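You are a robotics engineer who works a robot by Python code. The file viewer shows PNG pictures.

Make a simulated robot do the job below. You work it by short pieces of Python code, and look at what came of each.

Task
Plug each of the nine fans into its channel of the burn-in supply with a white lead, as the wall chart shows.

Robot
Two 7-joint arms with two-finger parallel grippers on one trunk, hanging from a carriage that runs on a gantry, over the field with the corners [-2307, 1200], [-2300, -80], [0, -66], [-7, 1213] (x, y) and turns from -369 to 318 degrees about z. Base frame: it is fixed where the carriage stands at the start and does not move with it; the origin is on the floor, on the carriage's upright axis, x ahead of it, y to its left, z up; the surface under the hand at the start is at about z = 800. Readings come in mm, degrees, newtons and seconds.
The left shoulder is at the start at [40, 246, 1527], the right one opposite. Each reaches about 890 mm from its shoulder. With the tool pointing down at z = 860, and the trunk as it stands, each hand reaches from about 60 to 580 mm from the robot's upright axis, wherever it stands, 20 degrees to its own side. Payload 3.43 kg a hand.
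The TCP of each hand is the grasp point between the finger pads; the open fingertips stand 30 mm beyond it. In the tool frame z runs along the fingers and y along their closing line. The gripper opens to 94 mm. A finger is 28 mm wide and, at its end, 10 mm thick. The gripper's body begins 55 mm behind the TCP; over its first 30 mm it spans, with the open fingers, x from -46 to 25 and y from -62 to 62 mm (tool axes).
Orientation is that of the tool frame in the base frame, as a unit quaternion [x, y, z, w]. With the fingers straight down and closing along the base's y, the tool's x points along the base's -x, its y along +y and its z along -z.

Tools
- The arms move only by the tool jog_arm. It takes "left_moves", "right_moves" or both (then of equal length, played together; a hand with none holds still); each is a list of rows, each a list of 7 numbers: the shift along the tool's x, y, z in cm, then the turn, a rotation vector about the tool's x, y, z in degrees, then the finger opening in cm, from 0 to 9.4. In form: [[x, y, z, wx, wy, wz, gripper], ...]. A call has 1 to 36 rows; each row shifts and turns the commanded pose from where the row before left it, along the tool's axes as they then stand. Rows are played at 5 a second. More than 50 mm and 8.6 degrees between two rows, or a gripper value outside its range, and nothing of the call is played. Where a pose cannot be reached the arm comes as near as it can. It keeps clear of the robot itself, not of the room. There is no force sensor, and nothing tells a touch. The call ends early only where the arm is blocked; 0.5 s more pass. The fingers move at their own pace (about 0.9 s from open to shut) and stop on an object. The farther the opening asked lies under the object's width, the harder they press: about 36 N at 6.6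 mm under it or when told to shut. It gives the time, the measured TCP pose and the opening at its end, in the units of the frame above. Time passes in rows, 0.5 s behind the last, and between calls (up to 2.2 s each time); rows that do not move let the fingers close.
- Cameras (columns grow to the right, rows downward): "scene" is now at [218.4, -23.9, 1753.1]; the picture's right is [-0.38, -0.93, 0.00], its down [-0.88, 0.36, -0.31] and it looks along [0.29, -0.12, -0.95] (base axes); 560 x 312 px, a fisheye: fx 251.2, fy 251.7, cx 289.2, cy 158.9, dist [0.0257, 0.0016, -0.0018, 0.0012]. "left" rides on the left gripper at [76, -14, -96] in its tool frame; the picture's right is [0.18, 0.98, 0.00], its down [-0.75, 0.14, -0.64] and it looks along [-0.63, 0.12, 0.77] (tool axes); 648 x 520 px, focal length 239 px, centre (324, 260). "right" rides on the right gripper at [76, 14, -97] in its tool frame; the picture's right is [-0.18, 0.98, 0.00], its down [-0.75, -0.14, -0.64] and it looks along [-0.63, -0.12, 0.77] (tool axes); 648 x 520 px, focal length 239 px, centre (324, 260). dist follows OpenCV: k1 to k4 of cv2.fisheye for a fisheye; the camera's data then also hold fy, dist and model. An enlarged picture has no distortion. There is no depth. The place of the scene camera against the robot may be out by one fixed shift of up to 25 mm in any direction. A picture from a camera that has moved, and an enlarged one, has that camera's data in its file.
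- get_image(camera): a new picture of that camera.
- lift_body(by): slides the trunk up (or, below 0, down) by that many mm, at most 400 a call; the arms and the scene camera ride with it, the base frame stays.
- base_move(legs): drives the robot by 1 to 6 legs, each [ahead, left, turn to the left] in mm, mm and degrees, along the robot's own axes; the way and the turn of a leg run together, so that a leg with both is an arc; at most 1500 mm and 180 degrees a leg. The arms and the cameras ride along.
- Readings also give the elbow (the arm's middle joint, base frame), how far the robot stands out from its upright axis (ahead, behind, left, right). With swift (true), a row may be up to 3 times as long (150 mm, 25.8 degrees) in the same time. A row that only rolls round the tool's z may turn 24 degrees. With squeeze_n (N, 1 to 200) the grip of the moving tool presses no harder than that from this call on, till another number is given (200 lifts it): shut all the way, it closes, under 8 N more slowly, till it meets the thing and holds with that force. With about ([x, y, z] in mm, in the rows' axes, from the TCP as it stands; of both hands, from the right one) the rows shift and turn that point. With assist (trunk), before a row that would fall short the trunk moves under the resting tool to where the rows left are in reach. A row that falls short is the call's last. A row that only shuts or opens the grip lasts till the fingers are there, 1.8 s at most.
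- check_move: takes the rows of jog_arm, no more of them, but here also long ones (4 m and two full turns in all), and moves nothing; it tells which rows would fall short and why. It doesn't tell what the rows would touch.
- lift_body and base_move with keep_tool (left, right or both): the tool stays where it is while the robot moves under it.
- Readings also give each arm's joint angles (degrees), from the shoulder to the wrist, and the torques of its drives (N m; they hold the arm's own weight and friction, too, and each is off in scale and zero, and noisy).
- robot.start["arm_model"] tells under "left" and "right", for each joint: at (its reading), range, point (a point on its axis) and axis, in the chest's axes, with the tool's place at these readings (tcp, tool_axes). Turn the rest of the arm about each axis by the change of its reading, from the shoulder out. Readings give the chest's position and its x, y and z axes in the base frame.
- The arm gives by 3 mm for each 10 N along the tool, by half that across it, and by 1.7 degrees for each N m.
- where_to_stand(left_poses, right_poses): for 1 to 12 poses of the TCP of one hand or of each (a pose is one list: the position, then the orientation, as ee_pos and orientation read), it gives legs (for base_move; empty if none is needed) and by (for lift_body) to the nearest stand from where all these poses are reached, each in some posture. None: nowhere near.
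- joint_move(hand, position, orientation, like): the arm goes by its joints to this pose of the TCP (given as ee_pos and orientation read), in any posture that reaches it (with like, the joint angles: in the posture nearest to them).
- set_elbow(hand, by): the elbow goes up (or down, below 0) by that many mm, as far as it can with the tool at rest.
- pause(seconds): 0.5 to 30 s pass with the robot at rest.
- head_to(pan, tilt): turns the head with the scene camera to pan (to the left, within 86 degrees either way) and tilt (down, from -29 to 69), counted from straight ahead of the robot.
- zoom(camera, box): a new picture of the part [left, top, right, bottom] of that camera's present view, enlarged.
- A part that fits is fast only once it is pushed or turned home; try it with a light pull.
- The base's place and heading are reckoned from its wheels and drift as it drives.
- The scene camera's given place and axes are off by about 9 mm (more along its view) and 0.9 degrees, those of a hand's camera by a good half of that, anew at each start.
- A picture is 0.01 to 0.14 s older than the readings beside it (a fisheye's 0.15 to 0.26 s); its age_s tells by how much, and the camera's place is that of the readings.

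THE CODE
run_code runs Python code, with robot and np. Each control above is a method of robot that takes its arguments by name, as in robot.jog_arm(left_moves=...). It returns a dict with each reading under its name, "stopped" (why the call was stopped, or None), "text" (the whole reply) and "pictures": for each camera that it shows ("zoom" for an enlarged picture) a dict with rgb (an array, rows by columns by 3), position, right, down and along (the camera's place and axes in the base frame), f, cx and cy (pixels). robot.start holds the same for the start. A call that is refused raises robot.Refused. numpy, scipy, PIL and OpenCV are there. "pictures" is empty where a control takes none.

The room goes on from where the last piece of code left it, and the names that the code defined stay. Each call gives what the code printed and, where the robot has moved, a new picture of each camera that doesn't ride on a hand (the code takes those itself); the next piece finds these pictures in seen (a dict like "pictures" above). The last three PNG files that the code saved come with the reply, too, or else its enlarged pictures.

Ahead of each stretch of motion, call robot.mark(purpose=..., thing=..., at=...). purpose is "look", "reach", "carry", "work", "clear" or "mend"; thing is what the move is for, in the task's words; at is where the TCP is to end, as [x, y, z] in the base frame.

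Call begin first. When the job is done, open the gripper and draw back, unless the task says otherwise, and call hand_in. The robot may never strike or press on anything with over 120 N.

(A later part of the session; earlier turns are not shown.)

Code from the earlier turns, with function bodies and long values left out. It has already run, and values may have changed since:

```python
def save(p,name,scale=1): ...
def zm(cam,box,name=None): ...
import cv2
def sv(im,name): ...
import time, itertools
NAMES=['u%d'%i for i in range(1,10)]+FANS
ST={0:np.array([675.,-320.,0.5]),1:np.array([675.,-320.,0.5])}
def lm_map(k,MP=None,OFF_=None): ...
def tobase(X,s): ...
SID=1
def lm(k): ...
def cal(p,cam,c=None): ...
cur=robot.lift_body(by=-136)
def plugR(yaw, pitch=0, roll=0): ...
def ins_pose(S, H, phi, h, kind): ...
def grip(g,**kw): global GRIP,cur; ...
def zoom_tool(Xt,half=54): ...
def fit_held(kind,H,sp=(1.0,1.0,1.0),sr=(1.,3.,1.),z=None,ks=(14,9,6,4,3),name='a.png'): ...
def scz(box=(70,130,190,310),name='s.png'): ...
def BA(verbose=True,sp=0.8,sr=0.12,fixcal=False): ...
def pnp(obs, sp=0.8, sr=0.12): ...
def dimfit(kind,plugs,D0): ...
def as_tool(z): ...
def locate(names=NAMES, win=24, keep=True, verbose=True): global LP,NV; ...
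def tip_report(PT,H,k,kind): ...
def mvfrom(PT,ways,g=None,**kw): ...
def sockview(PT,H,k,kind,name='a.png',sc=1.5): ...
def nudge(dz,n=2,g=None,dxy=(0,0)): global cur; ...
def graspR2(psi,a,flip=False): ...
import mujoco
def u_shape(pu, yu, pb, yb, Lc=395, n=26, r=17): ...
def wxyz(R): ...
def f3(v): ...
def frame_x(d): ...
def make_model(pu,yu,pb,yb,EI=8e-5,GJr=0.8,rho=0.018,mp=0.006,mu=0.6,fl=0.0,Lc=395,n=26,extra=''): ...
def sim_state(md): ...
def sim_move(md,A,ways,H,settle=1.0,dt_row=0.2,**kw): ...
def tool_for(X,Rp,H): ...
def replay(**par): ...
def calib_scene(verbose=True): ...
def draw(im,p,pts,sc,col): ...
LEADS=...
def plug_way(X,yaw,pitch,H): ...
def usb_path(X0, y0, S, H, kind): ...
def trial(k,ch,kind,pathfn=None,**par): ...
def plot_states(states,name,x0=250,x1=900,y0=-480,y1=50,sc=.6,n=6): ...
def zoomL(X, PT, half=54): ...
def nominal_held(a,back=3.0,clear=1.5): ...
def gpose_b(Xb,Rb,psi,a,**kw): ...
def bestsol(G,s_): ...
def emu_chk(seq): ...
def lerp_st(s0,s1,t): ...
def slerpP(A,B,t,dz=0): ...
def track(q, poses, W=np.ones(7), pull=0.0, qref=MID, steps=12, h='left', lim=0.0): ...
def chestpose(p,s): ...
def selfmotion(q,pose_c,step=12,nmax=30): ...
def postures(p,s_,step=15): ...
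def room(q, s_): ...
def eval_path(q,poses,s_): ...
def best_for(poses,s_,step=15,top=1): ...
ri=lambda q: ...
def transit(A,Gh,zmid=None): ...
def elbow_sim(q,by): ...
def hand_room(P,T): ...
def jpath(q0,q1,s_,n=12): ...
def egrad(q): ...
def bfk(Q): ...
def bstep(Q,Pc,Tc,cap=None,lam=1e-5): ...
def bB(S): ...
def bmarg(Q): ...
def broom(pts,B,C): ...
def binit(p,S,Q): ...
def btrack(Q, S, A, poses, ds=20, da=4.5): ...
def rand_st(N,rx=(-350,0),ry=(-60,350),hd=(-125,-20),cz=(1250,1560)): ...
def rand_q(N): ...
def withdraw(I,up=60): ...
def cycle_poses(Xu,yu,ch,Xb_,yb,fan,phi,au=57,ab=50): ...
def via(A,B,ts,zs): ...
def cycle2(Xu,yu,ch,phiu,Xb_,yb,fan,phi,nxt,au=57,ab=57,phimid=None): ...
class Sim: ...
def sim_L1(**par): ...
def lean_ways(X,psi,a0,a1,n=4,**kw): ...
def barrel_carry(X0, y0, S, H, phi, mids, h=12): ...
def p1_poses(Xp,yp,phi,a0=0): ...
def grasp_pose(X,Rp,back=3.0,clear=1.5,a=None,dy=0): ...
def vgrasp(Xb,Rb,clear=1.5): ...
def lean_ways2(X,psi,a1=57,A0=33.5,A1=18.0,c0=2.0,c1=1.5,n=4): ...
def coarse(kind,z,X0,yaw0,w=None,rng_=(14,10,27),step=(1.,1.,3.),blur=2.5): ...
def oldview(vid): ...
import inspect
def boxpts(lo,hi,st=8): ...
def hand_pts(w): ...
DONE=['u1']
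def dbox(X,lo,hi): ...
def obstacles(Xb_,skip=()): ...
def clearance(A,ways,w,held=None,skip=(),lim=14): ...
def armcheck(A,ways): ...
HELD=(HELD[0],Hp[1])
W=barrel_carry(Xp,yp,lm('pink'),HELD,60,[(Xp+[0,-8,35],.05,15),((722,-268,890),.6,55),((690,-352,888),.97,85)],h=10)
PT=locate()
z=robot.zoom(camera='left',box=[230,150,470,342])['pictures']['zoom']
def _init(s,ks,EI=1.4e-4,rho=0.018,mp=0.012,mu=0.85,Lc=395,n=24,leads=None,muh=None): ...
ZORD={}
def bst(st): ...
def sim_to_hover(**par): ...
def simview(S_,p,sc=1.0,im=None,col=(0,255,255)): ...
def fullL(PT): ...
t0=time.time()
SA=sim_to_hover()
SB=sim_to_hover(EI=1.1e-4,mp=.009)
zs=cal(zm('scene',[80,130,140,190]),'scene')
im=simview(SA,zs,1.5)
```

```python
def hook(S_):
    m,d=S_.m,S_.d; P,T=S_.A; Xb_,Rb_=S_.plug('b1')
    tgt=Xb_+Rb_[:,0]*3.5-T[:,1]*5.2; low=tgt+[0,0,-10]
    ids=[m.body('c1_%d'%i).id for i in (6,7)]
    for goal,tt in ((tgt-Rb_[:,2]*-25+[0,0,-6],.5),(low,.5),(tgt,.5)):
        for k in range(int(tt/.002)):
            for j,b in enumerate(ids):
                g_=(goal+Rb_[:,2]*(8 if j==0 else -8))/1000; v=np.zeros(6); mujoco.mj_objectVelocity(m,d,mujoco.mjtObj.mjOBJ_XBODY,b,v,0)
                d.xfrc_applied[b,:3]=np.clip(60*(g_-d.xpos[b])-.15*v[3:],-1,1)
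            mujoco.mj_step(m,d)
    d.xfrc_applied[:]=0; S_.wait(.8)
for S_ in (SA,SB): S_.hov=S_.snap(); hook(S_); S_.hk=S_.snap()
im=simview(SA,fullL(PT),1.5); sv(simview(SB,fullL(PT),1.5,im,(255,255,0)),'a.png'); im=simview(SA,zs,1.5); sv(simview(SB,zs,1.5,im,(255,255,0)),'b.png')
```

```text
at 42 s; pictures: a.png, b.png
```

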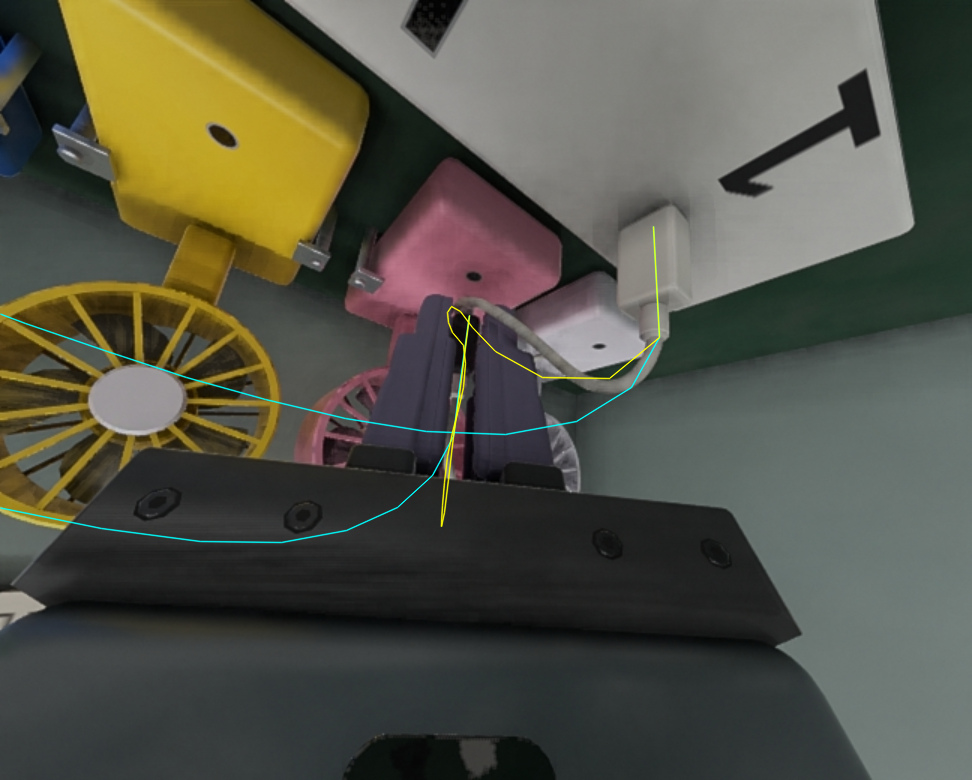

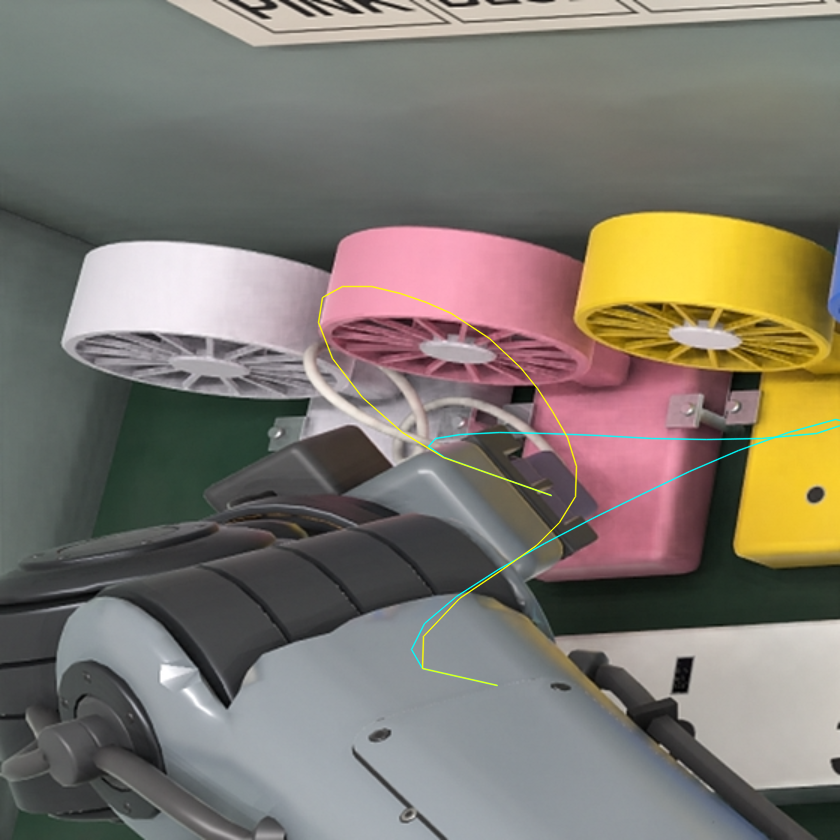

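```python
def near_socket(S_,k,name):
    pts=S_.state(k)[0][1:-4]; dense=np.vstack([pts[:-1]+(pts[1:]-pts[:-1])*t for t in np.linspace(0,1,5)]); e=dense-lm(name); low=e[e[:,2]<32]
    return round(float(np.hypot(low[:,0],low[:,1]).min()),1) if len(low) else 99
TR={}; t0=time.time()
opts={'up50':[(0,0,50)],'up80':[(0,10,80)],'up70 -x':[(0,5,70),(-45,15,50),(-40,10,8)],'-x low':[(-30,0,15),(-70,10,40),(-50,10,5)],'+y':[(-10,40,45),(-50,50,70),(-55,20,10)]}
for lab,o in opts.items():
    SB.restore(SB.hk); A=SB.A; log=[]
    for d_ in o: SB.move([(A[0]+d_,A[1])],settle=.2,dmax=25); log.append(ri(SB.state(1)[0][7]-SB.plug('b1')[0]))
    SB.move([A],dmax=25); n1=near_socket(SB,1,'pink'); SB.move([(A[0]+[0,0,-18.5],A[1])],dmax=7); n2=near_socket(SB,1,'pink')
    SB.let(fix=True); SB.move([withdraw(SB.A,90)],settle=.5); TR[lab]=SB.state(1); print(lab,log,n1,n2,bst(SB.state(1)),round(time.time()-t0))
plot_states(TR,'a.png',x0=450,x1=900,n=3,sc=.9)
```

```text
up50 [[-5, -9, -9]] 7.3 8.4 barrel [662, -390, 826] yaw -68 pitch 89 U [699, -485, 845] 2
up80 [[2, -14, -30]] 73.4 87.0 barrel [662, -390, 826] yaw -60 pitch 89 U [712, -487, 859] 4
up70 -x [[4, -11, -22], [49, -20, -3], [46, -15, 40]] 70.5 82.6 barrel [662, -390, 826] yaw -63 pitch 89 U [711, -487, 857] 6
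-x low [[-10, 0, 0], [75, -4, 42], [66, 1, 84]] 99 99 barrel [662, -390, 826] yaw -79 pitch 89 U [806, -411, 922] 8
+y [[-7, -44, -10], [-13, -9, -2], [-1, 8, -2]] 99 99 barrel [662, -390, 826] yaw -24 pitch 89 U [631, -422, 881] 11
at 42 s; pictures: a.png
```

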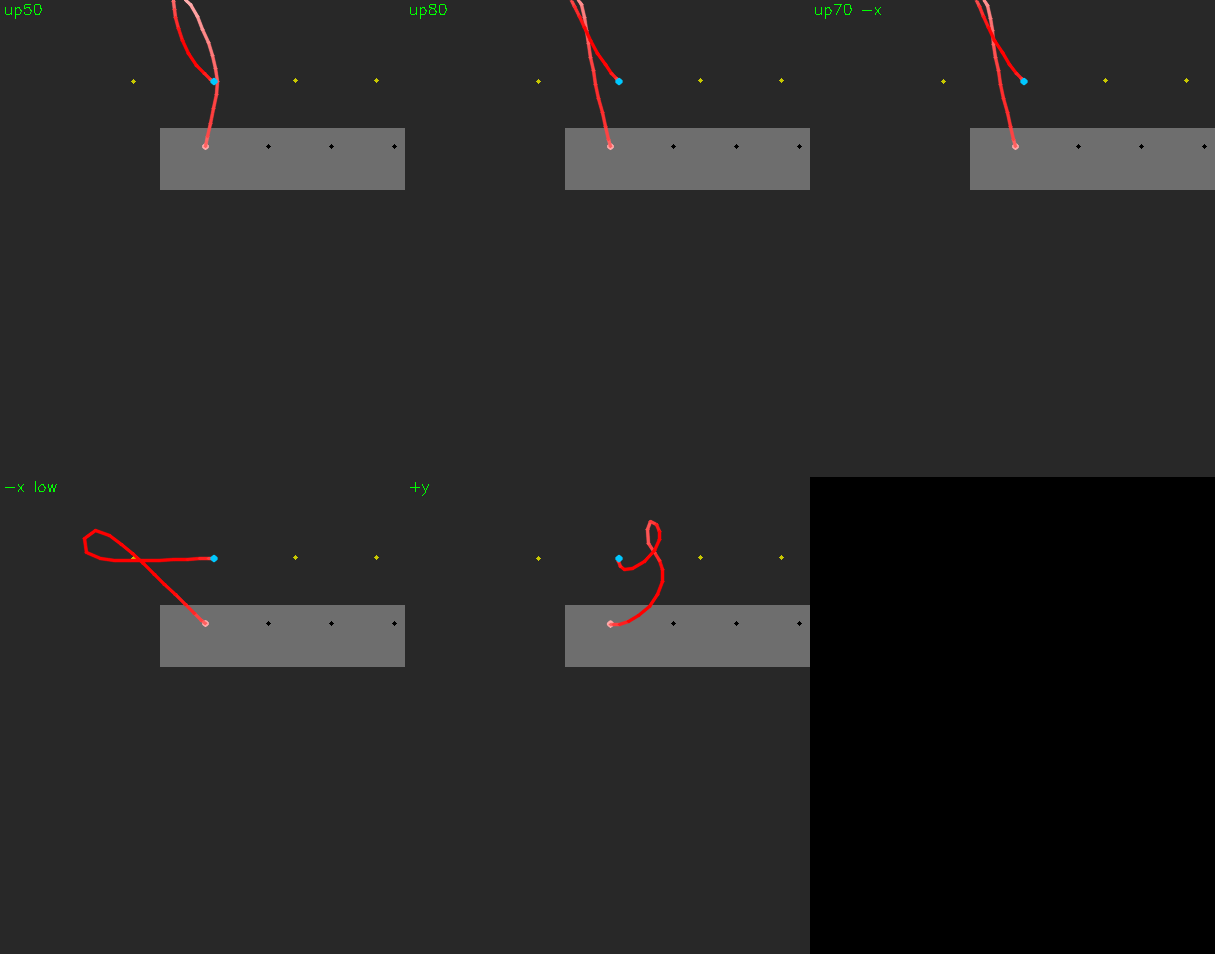

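```python
W=[(PT[0]+[-3,3,50],PT[1]),(PT[0]+[-30,8,72],PT[1])]
W2=[(PT[0]+[-42,8,40],PT[1]),(PT[0]+[-30,6,6],PT[1]),ins_pose(lm('pink'),HELD,60,5,'b')]
print(armcheck(PT,W+W2),clearance(PT,W+W2,11,HELD))
robot.mark(purpose='mend',thing='free the first lead\'s slack from under its round plug',at=W[-1][0].round(1).tolist())
mvfrom(PT,W,dmax=25)
PT=locate(); save(LP,'l.png',1.5); zs=scz((70,120,150,200),'s.png')
```

```text
margin 7 step 4 end [40, -8, 60, 60, 20, -50, -67] {('plug', 'fan'): (5.4, 0.95)}
t 44.0 stop None read [620.3, -361.0, 952.8] grip 10.8 q [37, -14, 49, 78, 35, -61, -73] chest 1391.2
seen ['pink', 'yellow'] view corr [-0.67  1.02 -0.14  0.03 -0.03  0.1 ] max res 0.4
at 44 s; pictures: scene, l.png, s.png
```

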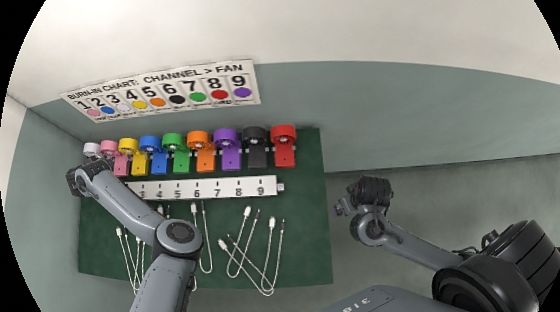

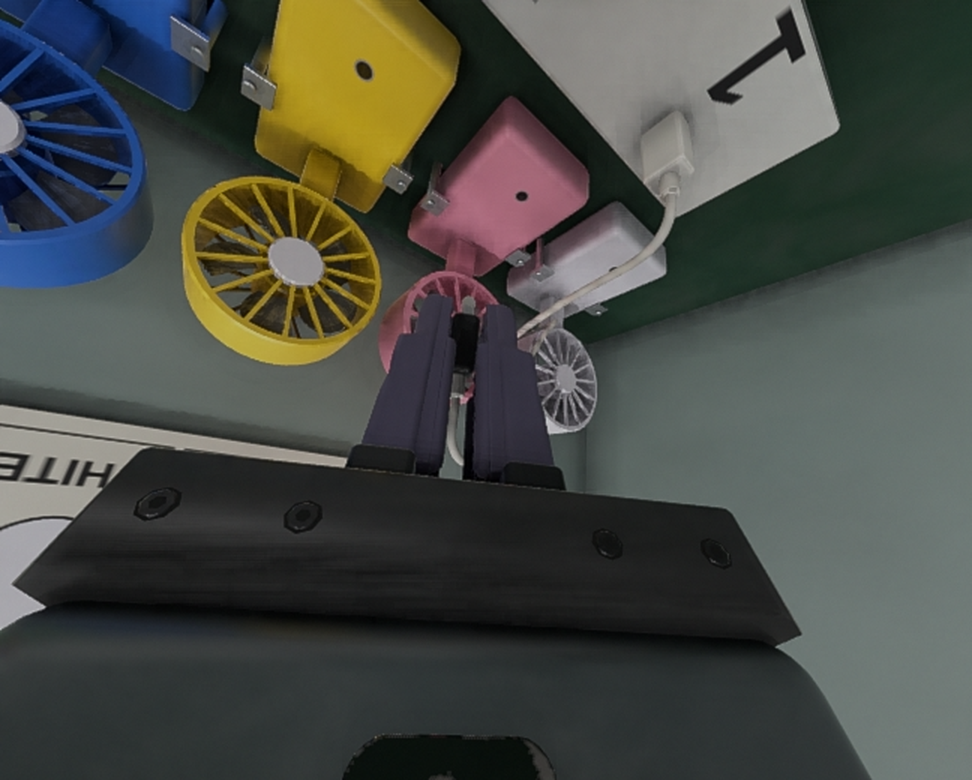

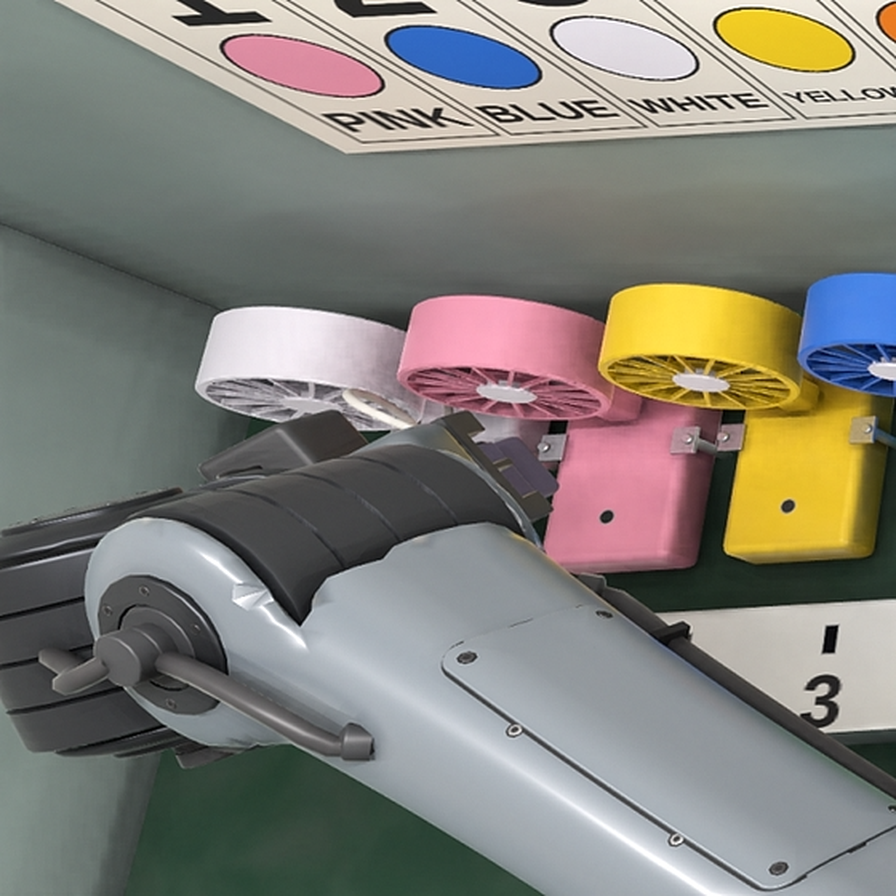

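```python
I=ins_pose(lm('pink'),HELD,60,5,'b')
robot.mark(purpose='carry',thing='round plug of the first lead to the pink fan',at=ins_pose(lm('pink'),HELD,60,-9,'b')[0].round(1).tolist())
mvfrom(PT,[(I[0]+[-36,7,40],I[1]),(I[0]+[-24,4,9],I[1]),I],dmax=25)
PT=locate(); save(LP,'l.png',1.5); HH=fit_held('b',HELD,sp=(.5,.3,.15),sr=(.3,1,.3),name=None); tip_report(PT,HELD,'pink','b'); z=sockview(PT,HELD,'pink','b')
```

```text
t 45.4 stop None read [649.5, -367.3, 875.5] grip 10.8 q [40, -8, 59, 60, 20, -50, -67] chest 1391.2
seen ['white', 'pink', 'yellow'] view corr [-0.    1.43  0.65  0.03 -0.01  0.08] max res 0.4
held shift(d,w,u) [ 0.02  0.06 -0.07] turn [ 0.03 -1.68 -0.45] sd [0.12 0.04 0.2  0.42 0.44 0.22] med 0.4 n 60 X [-0.85  0.18 43.42] tilt 55.2
tip - socket [ 0.45 -0.32  5.11] axis [ 0.2 -0.2] yaw of width -59.9
at 45 s; pictures: scene, l.png, a.png
```

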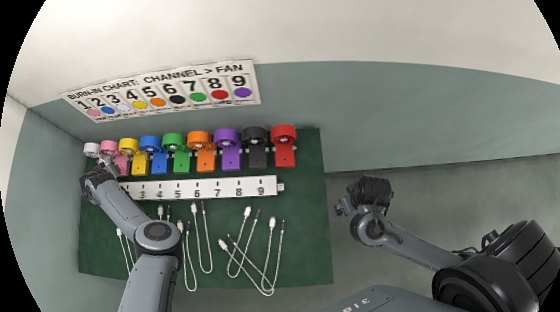

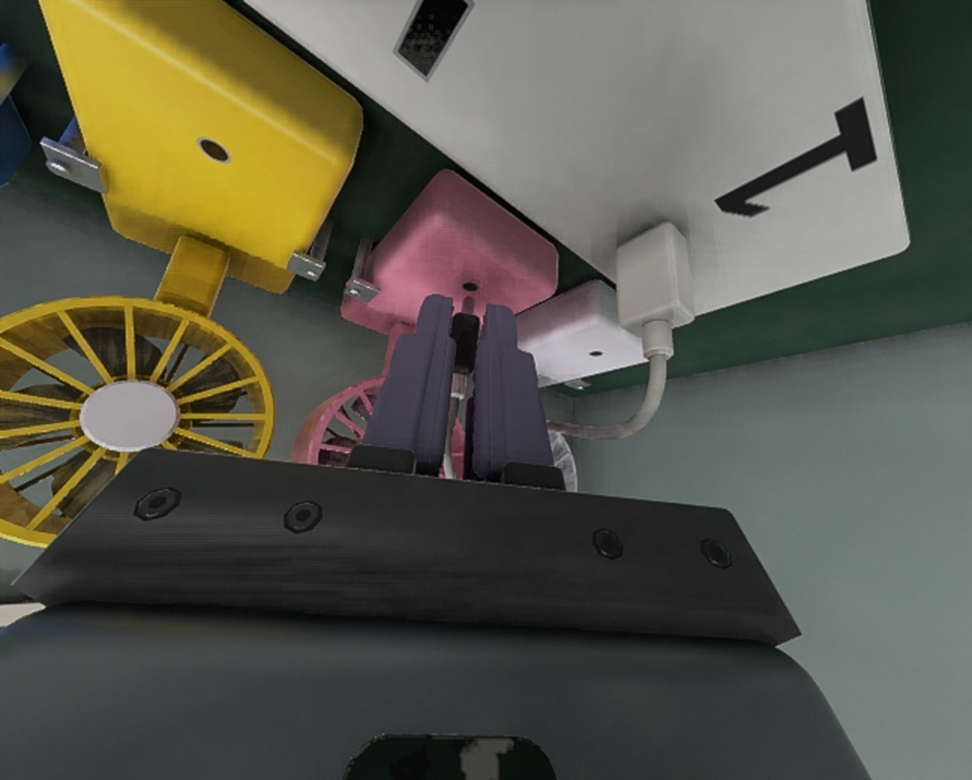

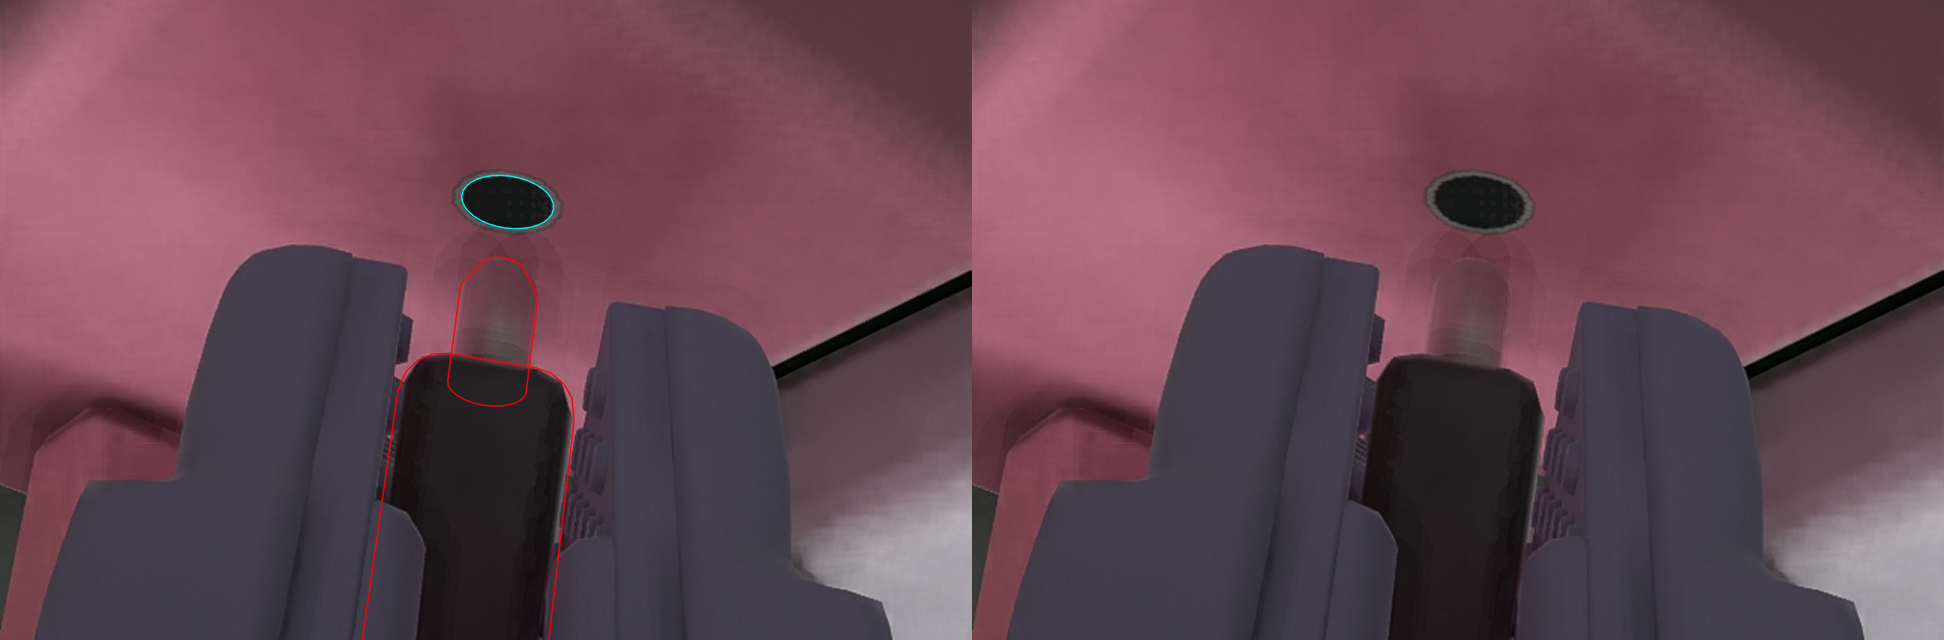

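```python
def press(k,kind,phi,names=NAMES,deep=-15.5,stage=True):
    global PT
    I=lambda h:ins_pose(lm(k),HELD,phi,h,kind)
    robot.mark(purpose='work',thing='press the %s plug home in %s'%('flat' if kind=='u' else 'round','channel '+k[1] if kind=='u' else 'the %s fan'%k),at=I(-9.2)[0].round(1).tolist())
    nm=[n for n in names if n!=k and n not in DONE]
    if stage:
        mvfrom(PT,[I(1.0),I(-5)],dmax=4,ease=False,smooth=False)
        P2=locate(nm,keep=False); e=tip_report(P2,HELD,k,kind)
        if e[2]>-2.8: print('NOT ENTERED'); PT=P2; sockview(PT,HELD,k,kind); return False
        mvfrom(I(-5),[I(deep)],dmax=4,ease=False)
    else: mvfrom(PT,[I(1.0),I(deep)],dmax=4.5,ease=False,smooth=False)
    print(cur['left_joint torques']); PT=locate(nm,keep=False); e=tip_report(PT,HELD,k,kind); sockview(PT,HELD,k,kind); return e
e=press('pink','b',60)
```

```text
t 46.2 stop None read [650.8, -366.9, 867.9] grip 10.8 q [40, -8, 60, 59, 19, -49, -66] chest 1391.3
seen ['white', 'yellow'] view corr [ 0.34  0.43  0.82  0.01 -0.04  0.03] max res 0.1
tip - socket [-0.42  0.47 -2.96] axis [-0.2 -0.3] yaw of width -59.9
t 47.0 stop None read [650.2, -368.0, 861.4] grip 10.8 q [40, -7, 61, 57, 18, -48, -66] chest 1391.4
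[14.34, 2.07, -3.98, 2.65, -0.39, 0.8, -0.17]
seen ['u2', 'white', 'yellow'] view corr [ 0.26 -0.08  0.88  0.02  0.   -0.04] max res 0.1
tip - socket [-0.15  0.4  -9.62] axis [-0.2 -0.4] yaw of width -60.0
at 47 s; pictures: scene, a.png
```

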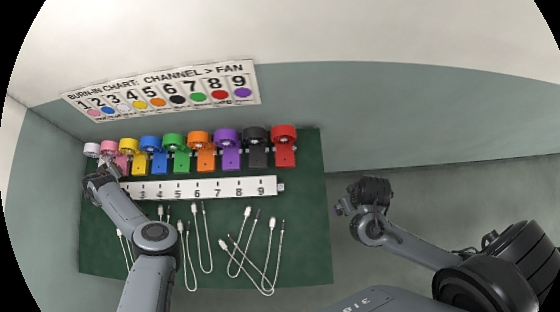

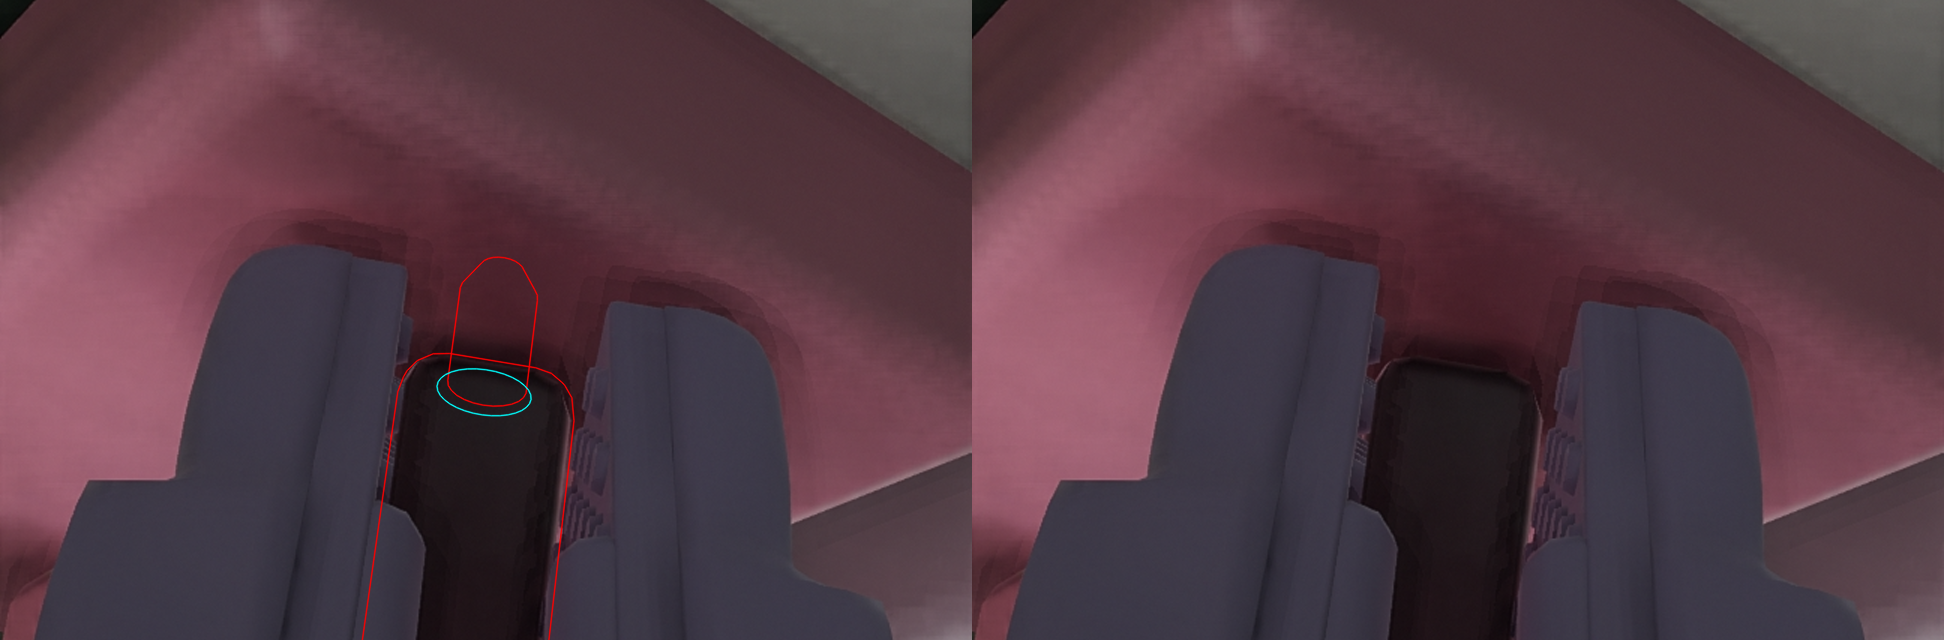

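```python
def pull(k,kind,deep=-15.5,to=-7.7,names=NAMES):
    global PT
    robot.mark(purpose='work',thing='light pull on the plug in %s'%('channel '+k[1] if kind=='u' else 'the %s fan'%k),at=(PT[0]+[0,0,.5]).round(1).tolist())
    nudge(to-deep,n=2)
    PT=locate([n for n in names if n!=k and n not in DONE],keep=False); return tip_report(PT,HELD,k,kind)
e2=pull('pink','b')
if e2[2]<-8.7:
    robot.mark(purpose='clear',thing='round plug in the pink fan',at=withdraw(PT)[0].round(1).tolist())
    grip(2.4); DONE.append('pink')
PT=locate([n for n in NAMES if n not in DONE],keep=False); save(LP,'l.png',1.5); zs=scz((80,130,140,190),'s.png')
```

```text
t 47.5 stop None read [650.1, -368.3, 861.5] grip 10.8 torq [22.5, 1.87, -8.77, 4.74, -1.27, 0.18, -0.06]
seen ['u2', 'white', 'yellow'] view corr [-0.24  0.97  0.09  0.    0.09  0.04] max res 0.2
tip - socket [-0.17  0.43 -9.6 ] axis [-0.2 -0. ] yaw of width -59.8
t 48.3 grip 23.8 None
seen ['white', 'yellow'] view corr [ 0.23  1.39  0.76  0.08 -0.02 -0.  ] max res 0.1
at 48 s; pictures: scene, l.png, s.png
```

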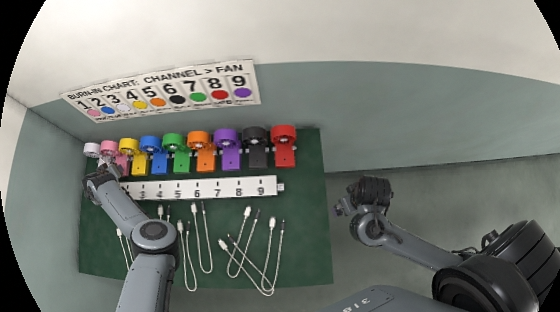

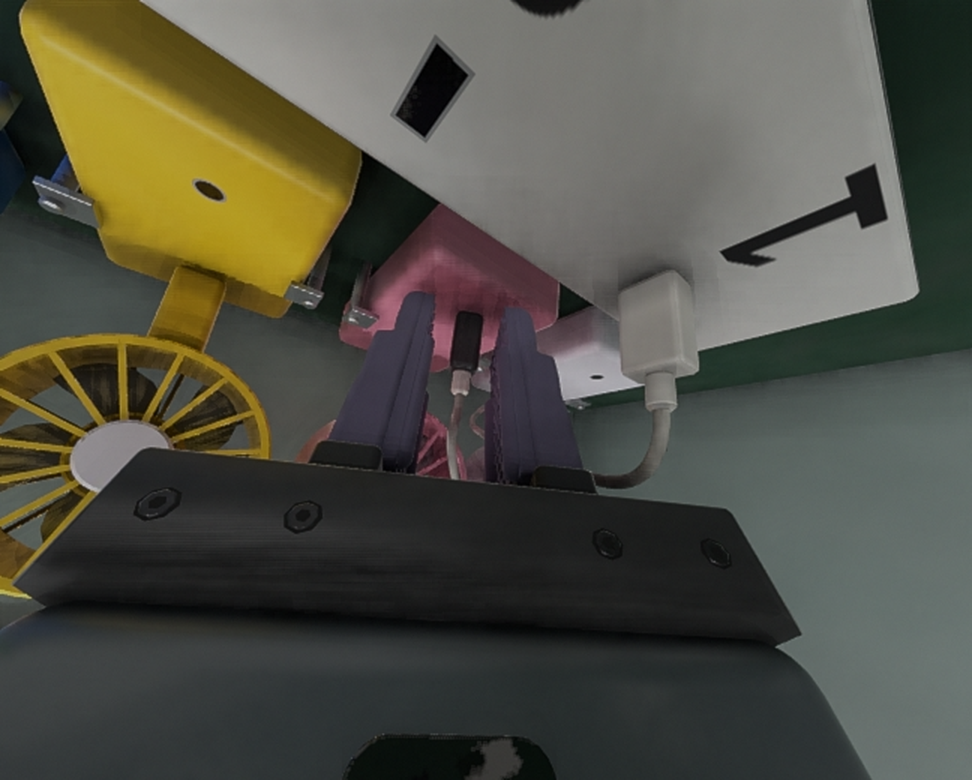

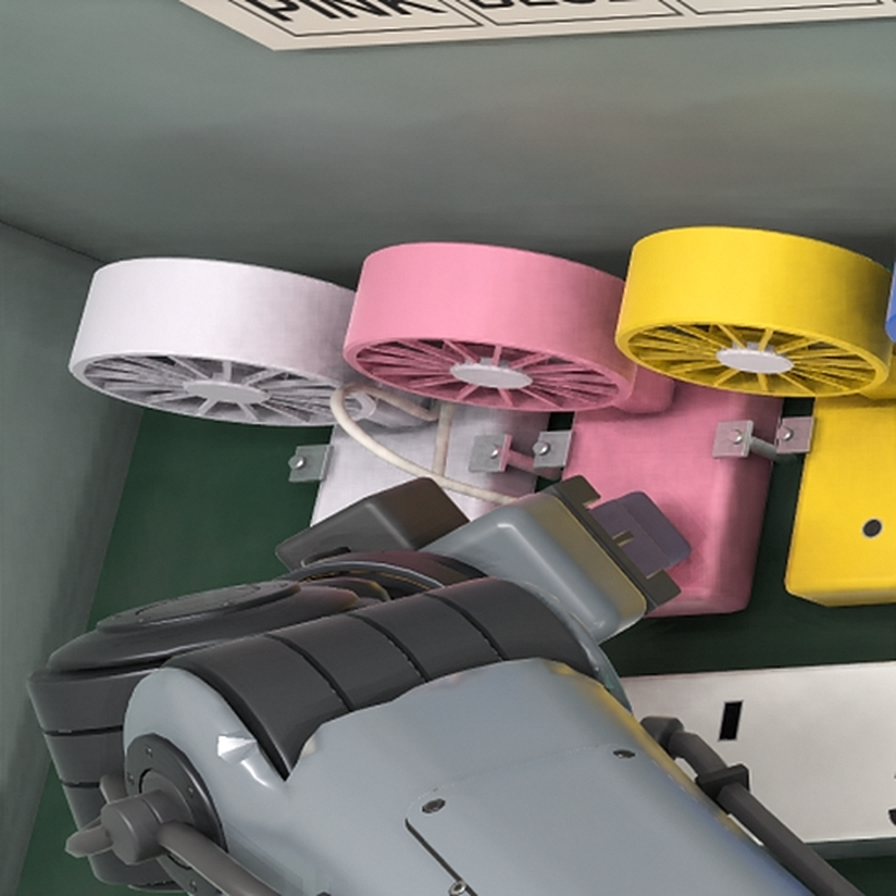

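```python
from concurrent.futures import ThreadPoolExecutor
def wxyz(R):
    q=np.zeros(4); mujoco.mju_mat2Quat(q,np.ascontiguousarray(R,float).ravel()); return q
HU=nominal_held(57)
def ypath(X0,y0,S,H,p,h=12):
    dx1,dy1,dyaw1,pt1,dx2,y2,yaw2,pt2,dx3=p; E=np.array([S[0],S[1],S[2]+9+h]); ye=-90+ST[SID][2]
    w=[(X0+[dx1*.15,dy1*.15,22],y0+dyaw1*.15,pt1*.2),(np.r_[X0[:2]+[dx1,dy1],855],y0+dyaw1,pt1),((S[0]+dx2,y2,868),yaw2,pt2),((S[0]+dx3,S[1]+18,868),(yaw2+2*ye)/3,90),(E,ye,90)]
    return [plug_way(P_,y_,t_,H) for P_,y_,t_ in w]
PARS=[dict(EI=1.4e-4,mp=.012,mu=.85),dict(EI=1.05e-4,mp=.009,mu=.7)]
def run_usb(k,ch,p,par,ks=None,n=20):
    S_=Sim(ks or [k],n=n,**par); G=S_.take('u%d'%k); X0,R0=S_.plug('u%d'%k); y0=np.degrees(np.arctan2(R0[0,0],-R0[1,0]))
    S_.move(ypath(X0,y0,lm('u%d'%ch),S_.H,p),settle=.2); S_.move([ins_pose(lm('u%d'%ch),S_.H,0,-8.5,'u')],dmax=8,settle=.1); S_.let(fix=True); S_.move([withdraw(S_.A,80)],settle=.4); return S_
def pmap(f,args):
    with ThreadPoolExecutor(2) as ex: return list(ex.map(lambda a:f(*a),args))
P0s={'a':(-30,-10,15,20,-70,-260,0,75,-35),'b':(-60,-10,10,20,-120,-260,0,75,-60),'c':(0,-20,30,20,0,-270,20,75,0),'d':(0,-20,45,15,-30,-270,35,70,-15),
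     'e':(-90,0,0,25,-150,-240,-10,80,-80),'f':(-20,-30,25,10,-20,-290,20,35,-10),'g':(-50,20,30,30,-90,-220,20,85,-45),'h':(-120,0,-10,30,-200,-230,-20,85,-100)}
t0=time.time(); args=[(2,2,p,par) for p in P0s.values() for par in PARS]; out=pmap(run_usb,args); TR={}
for i,(lab,p) in enumerate(P0s.items()):
    TR[lab]=[out[2*i].state(2),out[2*i+1].state(2)]; print(lab,[bst(s_) for s_ in TR[lab]])
print(time.time()-t0); plot_states(TR,'a.png',x0=300,x1=850,y0=-450,n=4,sc=.7)
```

```text
a ['barrel [641, -168, 806] yaw 106 pitch 0 U [445, -265, 831]', 'barrel [643, -155, 806] yaw 118 pitch 0 U [450, -264, 818]']
b ['barrel [640, -166, 806] yaw 107 pitch 0 U [445, -265, 831]', 'barrel [641, -151, 806] yaw 118 pitch 0 U [450, -264, 817]']
c ['barrel [634, -153, 806] yaw 118 pitch 0 U [445, -266, 832]', 'barrel [638, -155, 806] yaw 121 pitch 0 U [447, -265, 820]']
d ['barrel [641, -164, 806] yaw 112 pitch 0 U [445, -265, 831]', 'barrel [644, -163, 806] yaw 118 pitch 0 U [448, -264, 819]']
e ['barrel [638, -169, 806] yaw 105 pitch 0 U [443, -266, 835]', 'barrel [640, -149, 806] yaw 120 pitch 0 U [450, -264, 817]']
f ['barrel [640, -166, 806] yaw 111 pitch 0 U [444, -266, 832]', 'barrel [645, -165, 806] yaw 118 pitch 0 U [447, -264, 819]']
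g ['barrel [638, -170, 806] yaw 106 pitch 0 U [442, -266, 835]', 'barrel [640, -148, 806] yaw 120 pitch 0 U [451, -264, 817]']
h ['barrel [637, -169, 806] yaw 105 pitch 0 U [442, -266, 836]', 'barrel [639, -147, 806] yaw 125 pitch 0 U [451, -264, 818]']
20.493552923202515
at 48 s; pictures: a.png
```

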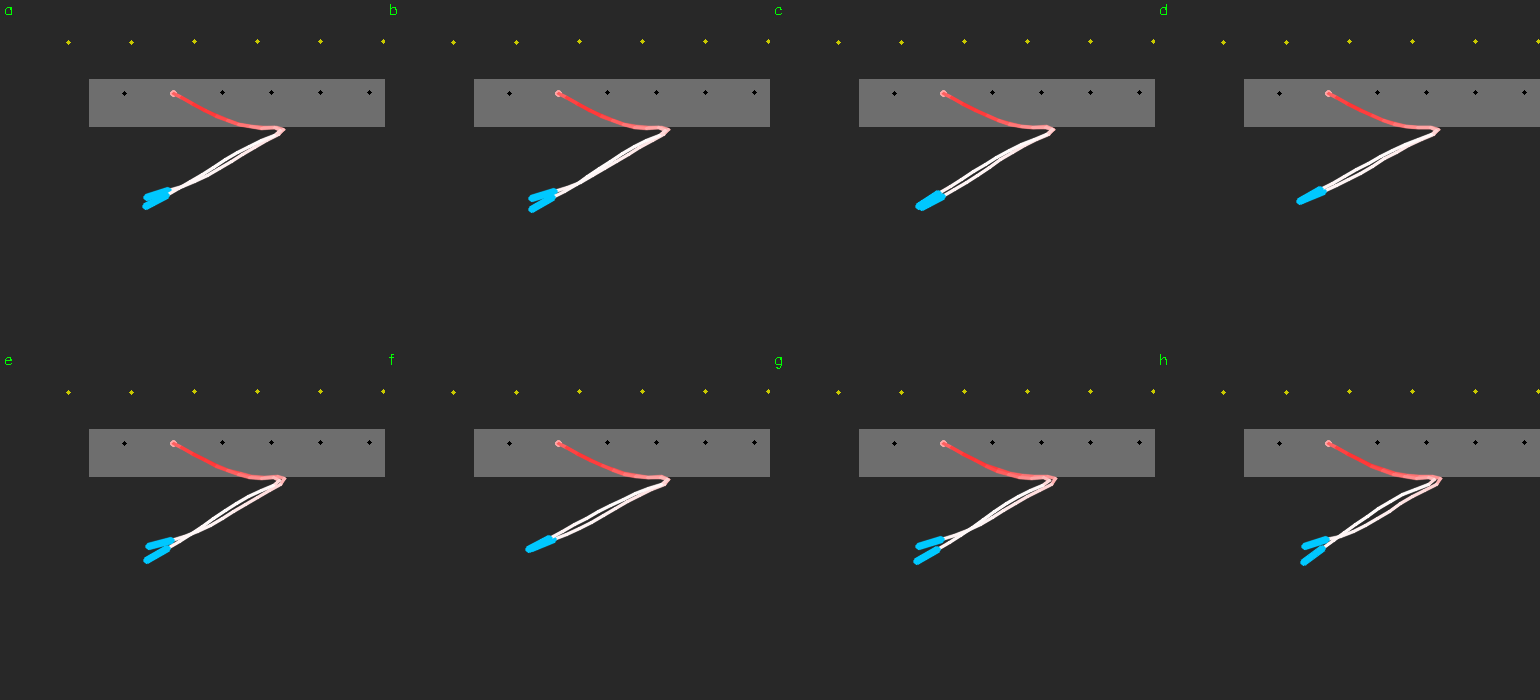

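```python
from scipy.interpolate import CubicSpline
_ushape=u_shape
SHAPE={2:[(649.5,-137,0),(626,-78,0),(608,-8,-1),(598,29,-3),(576,48,-2),(560,29,2),(575,-18,5),(603,-83,2),(620.5,-139.5,0)],
       3:[(563.5,-121,0),(568,-63,0),(578,-8,0),(586,42,3),(568,76,1),(550,52,0),(547,-38,0),(540,-117,0)]}
LEADS[2]=((660.5,-169),19,(626,-173),11); LEADS[3]=((562.4,-154.9),-1.5,(533,-151.4),-10.3); LEADS[4]=((474.9,-249.1),3.5,(443,-248),-3)
def u_shape(pu,yu,pb,yb,Lc=395,n=26,r=17):
    for k,sh in SHAPE.items():
        if np.hypot(*(np.array(LEADS[k][0])-pu[:2]))<1:
            p=np.array(sh,float); p[0,:2]=pu[:2]-plugR(yu)[:2,0]*34; p[-1,:2]=pb[:2]-plugR(yb)[:2,0]*34
            t=np.r_[0,np.cumsum(np.linalg.norm(np.diff(p,axis=0),axis=1))]; q=CubicSpline(t,p)(np.linspace(0,t[-1],300)); s_=np.r_[0,np.cumsum(np.linalg.norm(np.diff(q,axis=0),axis=1))]
            return np.c_[[np.interp(np.linspace(0,s_[-1],n+1),s_,q[:,j]) for j in range(3)]].T
    o=_ushape(pu,yu,pb,yb,Lc,n,r); o[:,2]=0; return o
import types
_src=None
def _init(s,ks,EI=1.4e-4,rho=0.018,mp=0.012,mu=0.85,Lc=395,n=22,leads=None):
    s.n=n; s.ks=ks; body='';eq=''; leads=leads or LEADS
    for j,k in enumerate(ks):
        pu,yu,pb,yb=leads[k]; pu=np.array(pu,float);pb=np.array(pb,float); zz=806.2+(5*ZORD.get(k,0) if len(ks)>1 else 0)
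        pts=u_shape(pu,yu,pb,yb,Lc,n)/1000; pts[:,2]+=zz/1000; l=np.linalg.norm(pts[1]-pts[0]); kk=EI/l; dmp=kk*0.04
        Ru=plugR(yu); Xu=np.r_[pu,zz]/1000; Rb=plugR(yb); Xb=np.r_[pb,zz]/1000
        t='<body name="u%d" pos="%s" quat="%s"><freejoint/><geom type="box" size=".013 .008 .0055" pos="-.013 0 0" mass="%g" class="c"/><geom type="capsule" fromto="-.026 0 0 -.032 0 0" size=".003" mass=".0003" class="c"/><geom type="box" size=".0045 .006 .002" pos=".0045 0 0" mass=".0003" contype="4" conaffinity="0"/>'%(k,f3(Xu),f3(wxyz(Ru)),mp)
        jt='<joint type="ball" stiffness="%g" damping="%g" armature="2e-7"/>'%(kk,dmp); Pp,Rp_=Xu,Ru
        for i in range(n):
            Ri=frame_x(pts[i+1]-pts[i]); li=np.linalg.norm(pts[i+1]-pts[i])
            t+='<body name="c%d_%d" pos="%s" quat="%s">%s<geom type="capsule" fromto="0 0 0 %g 0 0" size=".0018" mass="%g" class="c"/>'%(k,i,f3(Rp_.T@(pts[i]-Pp)),f3(wxyz(Rp_.T@Ri)),jt,li,rho*li); Pp,Rp_=pts[i],Ri
        t+='<body name="b%d" pos="%s" quat="%s"><geom type="box" size=".013 .006 .006" pos="-.013 0 0" mass="%g" class="c"/><geom type="capsule" fromto="-.026 0 0 -.032 0 0" size=".003" mass=".0003" class="c"/><geom type="capsule" fromto="0 0 0 .0065 0 0" size=".0027" mass=".0003" contype="4" conaffinity="0"/></body>'%(k,f3(Rp_.T@(Xb-Pp)),f3(wxyz(Rp_.T@Rb)),mp*.85)+'</body>'*(n+1)
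        body+=t
        for e in 'ub':
            body+='<body name="m%s%d" mocap="true"/>'%(e,k); eq+='<weld name="%s%d" body1="m%s%d" body2="%s%d" relpose="0 0 0 1 0 0 0" active="false" solref="0.005 1" solimp="0.99 0.999 0.001"/>'%(e,k,e,k,e,k)
    env='<geom type="box" size=".48 .265 .02" pos=".39 -.25 .78"/><geom type="box" size=".332 .035 .02" pos=".392 -.304 .82"/><geom type="box" size=".01 .5 .3" pos=".885 -.1 1"/><geom type="box" size=".6 .01 .3" pos=".4 -.535 1"/><geom type="box" size=".33 .002 .015" pos=".392 -.2712 .816" conaffinity="6"/>'
    for j in range(9): env+='<geom type="box" size=".032 .055 .013" pos="%g -.418 .813"/><geom type="cylinder" size=".039 .02" euler="90 0 0" pos="%g -.452 .897"/><geom type="box" size=".008 .006 .02" pos="%g -.455 .845"/>'%((.752-.09*j,)*3)
    for nm in STATIC: env+='<geom type="capsule" size=".0065" fromto="%s %s"/>'%(f3(lm_std(nm)/1000),f3((lm_std(nm)+[0,0,42])/1000))
    hand='<body name="h" mocap="true" pos="0 0 2"><geom type="box" size=".025 .062 .032" pos="0 0 -.087"/><geom type="box" size=".012 .021 .025" pos="-.034 0 -.080"/><geom type="cylinder" size=".045 .06" pos="0 0 -.175"/><geom type="box" size=".016 .016 .012" pos=".079 -.008 -.1" euler="0 -39 0"/></body>'+''.join('<body name="f%d" mocap="true" pos="0 0 2"><geom type="box" size=".014 .0055 .0425" pos="0 0 -.0125"/></body>'%i for i in (0,1))
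    xml='<mujoco><option timestep="0.002" integrator="implicitfast" cone="elliptic" impratio="3" jacobian="sparse"/><default><geom friction="%g 0.001 0.0001" solref="0.006 1" contype="1" conaffinity="2"/><default class="c"><geom contype="2" conaffinity="7"/></default></default><worldbody>%s%s%s</worldbody><equality>%s</equality></mujoco>'%(mu,env,hand,body,eq)
    s.m=mujoco.MjModel.from_xml_string(xml); s.d=mujoco.MjData(s.m); s.held=None; s.gap=26; s.A=(np.array([0,0,2000.]),np.eye(3)); s.wait(.5)
STATIC=['u1','pink']
def lm_std(k): return tobase(lm_map(k),ST[1])
Sim.__init__=_init
def ust(S_,k): X,R=S_.plug('u%d'%k); return 'flat %s yaw %d roll %d'%(ri(X),np.degrees(np.arctan2(R[0,0],-R[1,0])),np.degrees(np.arccos(np.clip(R[2,2],-1,1))))
t0=time.time(); labs=['a','c']; out=pmap(run_usb,[(2,2,P0s[l],par,[2,3,4]) for l in labs for par in PARS]); TR={}
for i,S_ in enumerate(out): TR[labs[i//2]+str(i%2)]=S_.states(); print(labs[i//2],bst(S_.state(2)),'| L3',ust(S_,3),bst(S_.state(3)),'| L4',ust(S_,4))
print(time.time()-t0); plot_states(TR,'a.png',x0=350,x1=800,y0=-420,y1=100,n=4,sc=.9)
```

```text
a barrel [634, -177, 806] yaw 131 pitch 0 U [470, -180, 840] | L3 flat [554, -159, 805] yaw 120 roll 6 barrel [550, -139, 806] yaw 74 pitch 0 U [337, -172, 802] | L4 flat [475, -249, 805] yaw 3 roll 0
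a barrel [640, -181, 806] yaw 124 pitch 0 U [560, -135, 821] | L3 flat [550, -205, 805] yaw 1 roll 11 barrel [542, -170, 806] yaw 8 pitch 0 U [602, 20, 801] | L4 flat [475, -249, 805] yaw 3 roll 0
c barrel [624, -183, 806] yaw 47 pitch 6 U [672, -147, 826] | L3 flat [559, -157, 805] yaw -15 roll 0 barrel [533, -152, 806] yaw -10 pitch 0 U [581, 71, 792] | L4 flat [475, -249, 805] yaw 3 roll 0
c barrel [629, -183, 806] yaw 52 pitch 6 U [669, -148, 819] | L3 flat [555, -156, 805] yaw -19 roll 0 barrel [532, -151, 806] yaw -10 pitch 0 U [578, 71, 791] | L4 flat [475, -249, 805] yaw 3 roll 0
23.156134605407715
at 48 s; pictures: a.png
```

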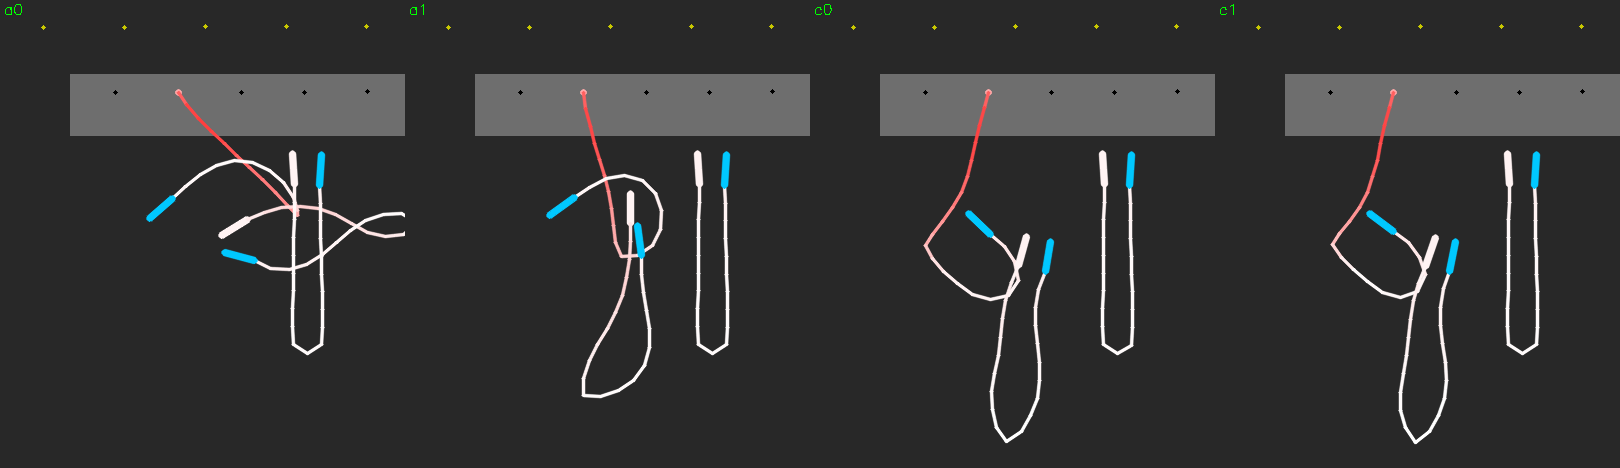

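```python
def bpath(X0,y0,S,H,phi,ccw,mids,h=6,side=-25):
    ye=270-phi+ST[SID][2]-(0 if ccw else 360); E=np.r_[S[:2],S[2]+9.36+h]
    w=[plug_way(X0+[0,-5,24],y0+(ye-y0)*.03,6,H)]+[plug_way(p,y0+(ye-y0)*t,pt,H) for p,t,pt in mids]
    return w+[plug_way(E+[side,12,14],ye,90,H),plug_way(E,ye,90,H)]
def run_barrel(S_,snap,k,fan,phi,ccw,mids,side=-25):
    S_.restore(snap); G=S_.take('b%d'%k,top=False if S_.A[0][2]<1500 else True) if False else None
    X,R=S_.plug('b%d'%k); y0=np.degrees(np.arctan2(R[0,0],-R[1,0])); G=grasp_pose(X,plugR(y0)); S_.gap=24; S_.sethand(G[0]+[0,0,140],G[1]); S_.move([G],settle=.1); S_.grab('b%d'%k)
    S_.move(bpath(X,y0,lm(fan),S_.H,phi,ccw,mids,side=side),settle=.2); n1=near_socket(S_,k,fan)
    S_.move([ins_pose(lm(fan),S_.H,phi,-8.5,'b')],dmax=8,settle=.1); S_.let(fix=True); S_.move([withdraw(S_.A,90)],settle=.4)
    return n1,S_.states(),[ust(S_,j) for j in S_.ks if j!=k]
SS=out[2:4]; snaps=[S_.snap() for S_ in SS]; TR={}; t0=time.time()
for lab,(ccw,mids) in {'cw':(False,[((560,-235,880),.4,40),((490,-320,900),.85,80)]),'cw high':(False,[((580,-215,930),.3,50),((490,-310,920),.85,85)]),'ccw':(True,[((560,-235,880),.4,45),((490,-320,900),.85,85)])}.items():
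    r=pmap(run_barrel,[(S_,z,2,'blue',60,ccw,mids) for S_,z in zip(SS,snaps)])
    for i,o in enumerate(r): TR[lab+str(i)]=o[1]; print(lab,o[0],o[2],bst(o[1][1]),round(time.time()-t0))
plot_states(TR,'a.png',x0=300,x1=850,y0=-500,y1=100,n=3,sc=.8)
```

```text
cw 112.9 ['flat [530, -263, 804] yaw 0 roll 43', 'flat [475, -249, 805] yaw 3 roll 0'] barrel [522, -151, 806] yaw -33 pitch 0 U [688, -145, 802] 15
cw 110.6 ['flat [534, -258, 808] yaw 20 roll 32', 'flat [475, -249, 805] yaw 3 roll 0'] barrel [535, -155, 806] yaw -1 pitch 0 U [653, -96, 802] 15
cw high 116.4 ['flat [516, -260, 804] yaw -21 roll 40', 'flat [475, -249, 805] yaw 3 roll 0'] barrel [515, -147, 806] yaw -50 pitch 0 U [698, -166, 802] 29
cw high 112.1 ['flat [512, -262, 804] yaw -9 roll 40', 'flat [475, -249, 805] yaw 3 roll 0'] barrel [533, -154, 806] yaw -5 pitch 0 U [660, -111, 802] 29
ccw 116.5 ['flat [484, -260, 807] yaw -95 roll 98', 'flat [475, -249, 805] yaw 3 roll 0'] barrel [476, -133, 806] yaw -102 pitch 0 U [651, -253, 835] 42
ccw 120.0 ['flat [515, -259, 802] yaw 15 roll 89', 'flat [475, -249, 805] yaw 3 roll 0'] barrel [480, -143, 806] yaw -35 pitch 0 U [636, -146, 802] 42
at 48 s; pictures: a.png
```

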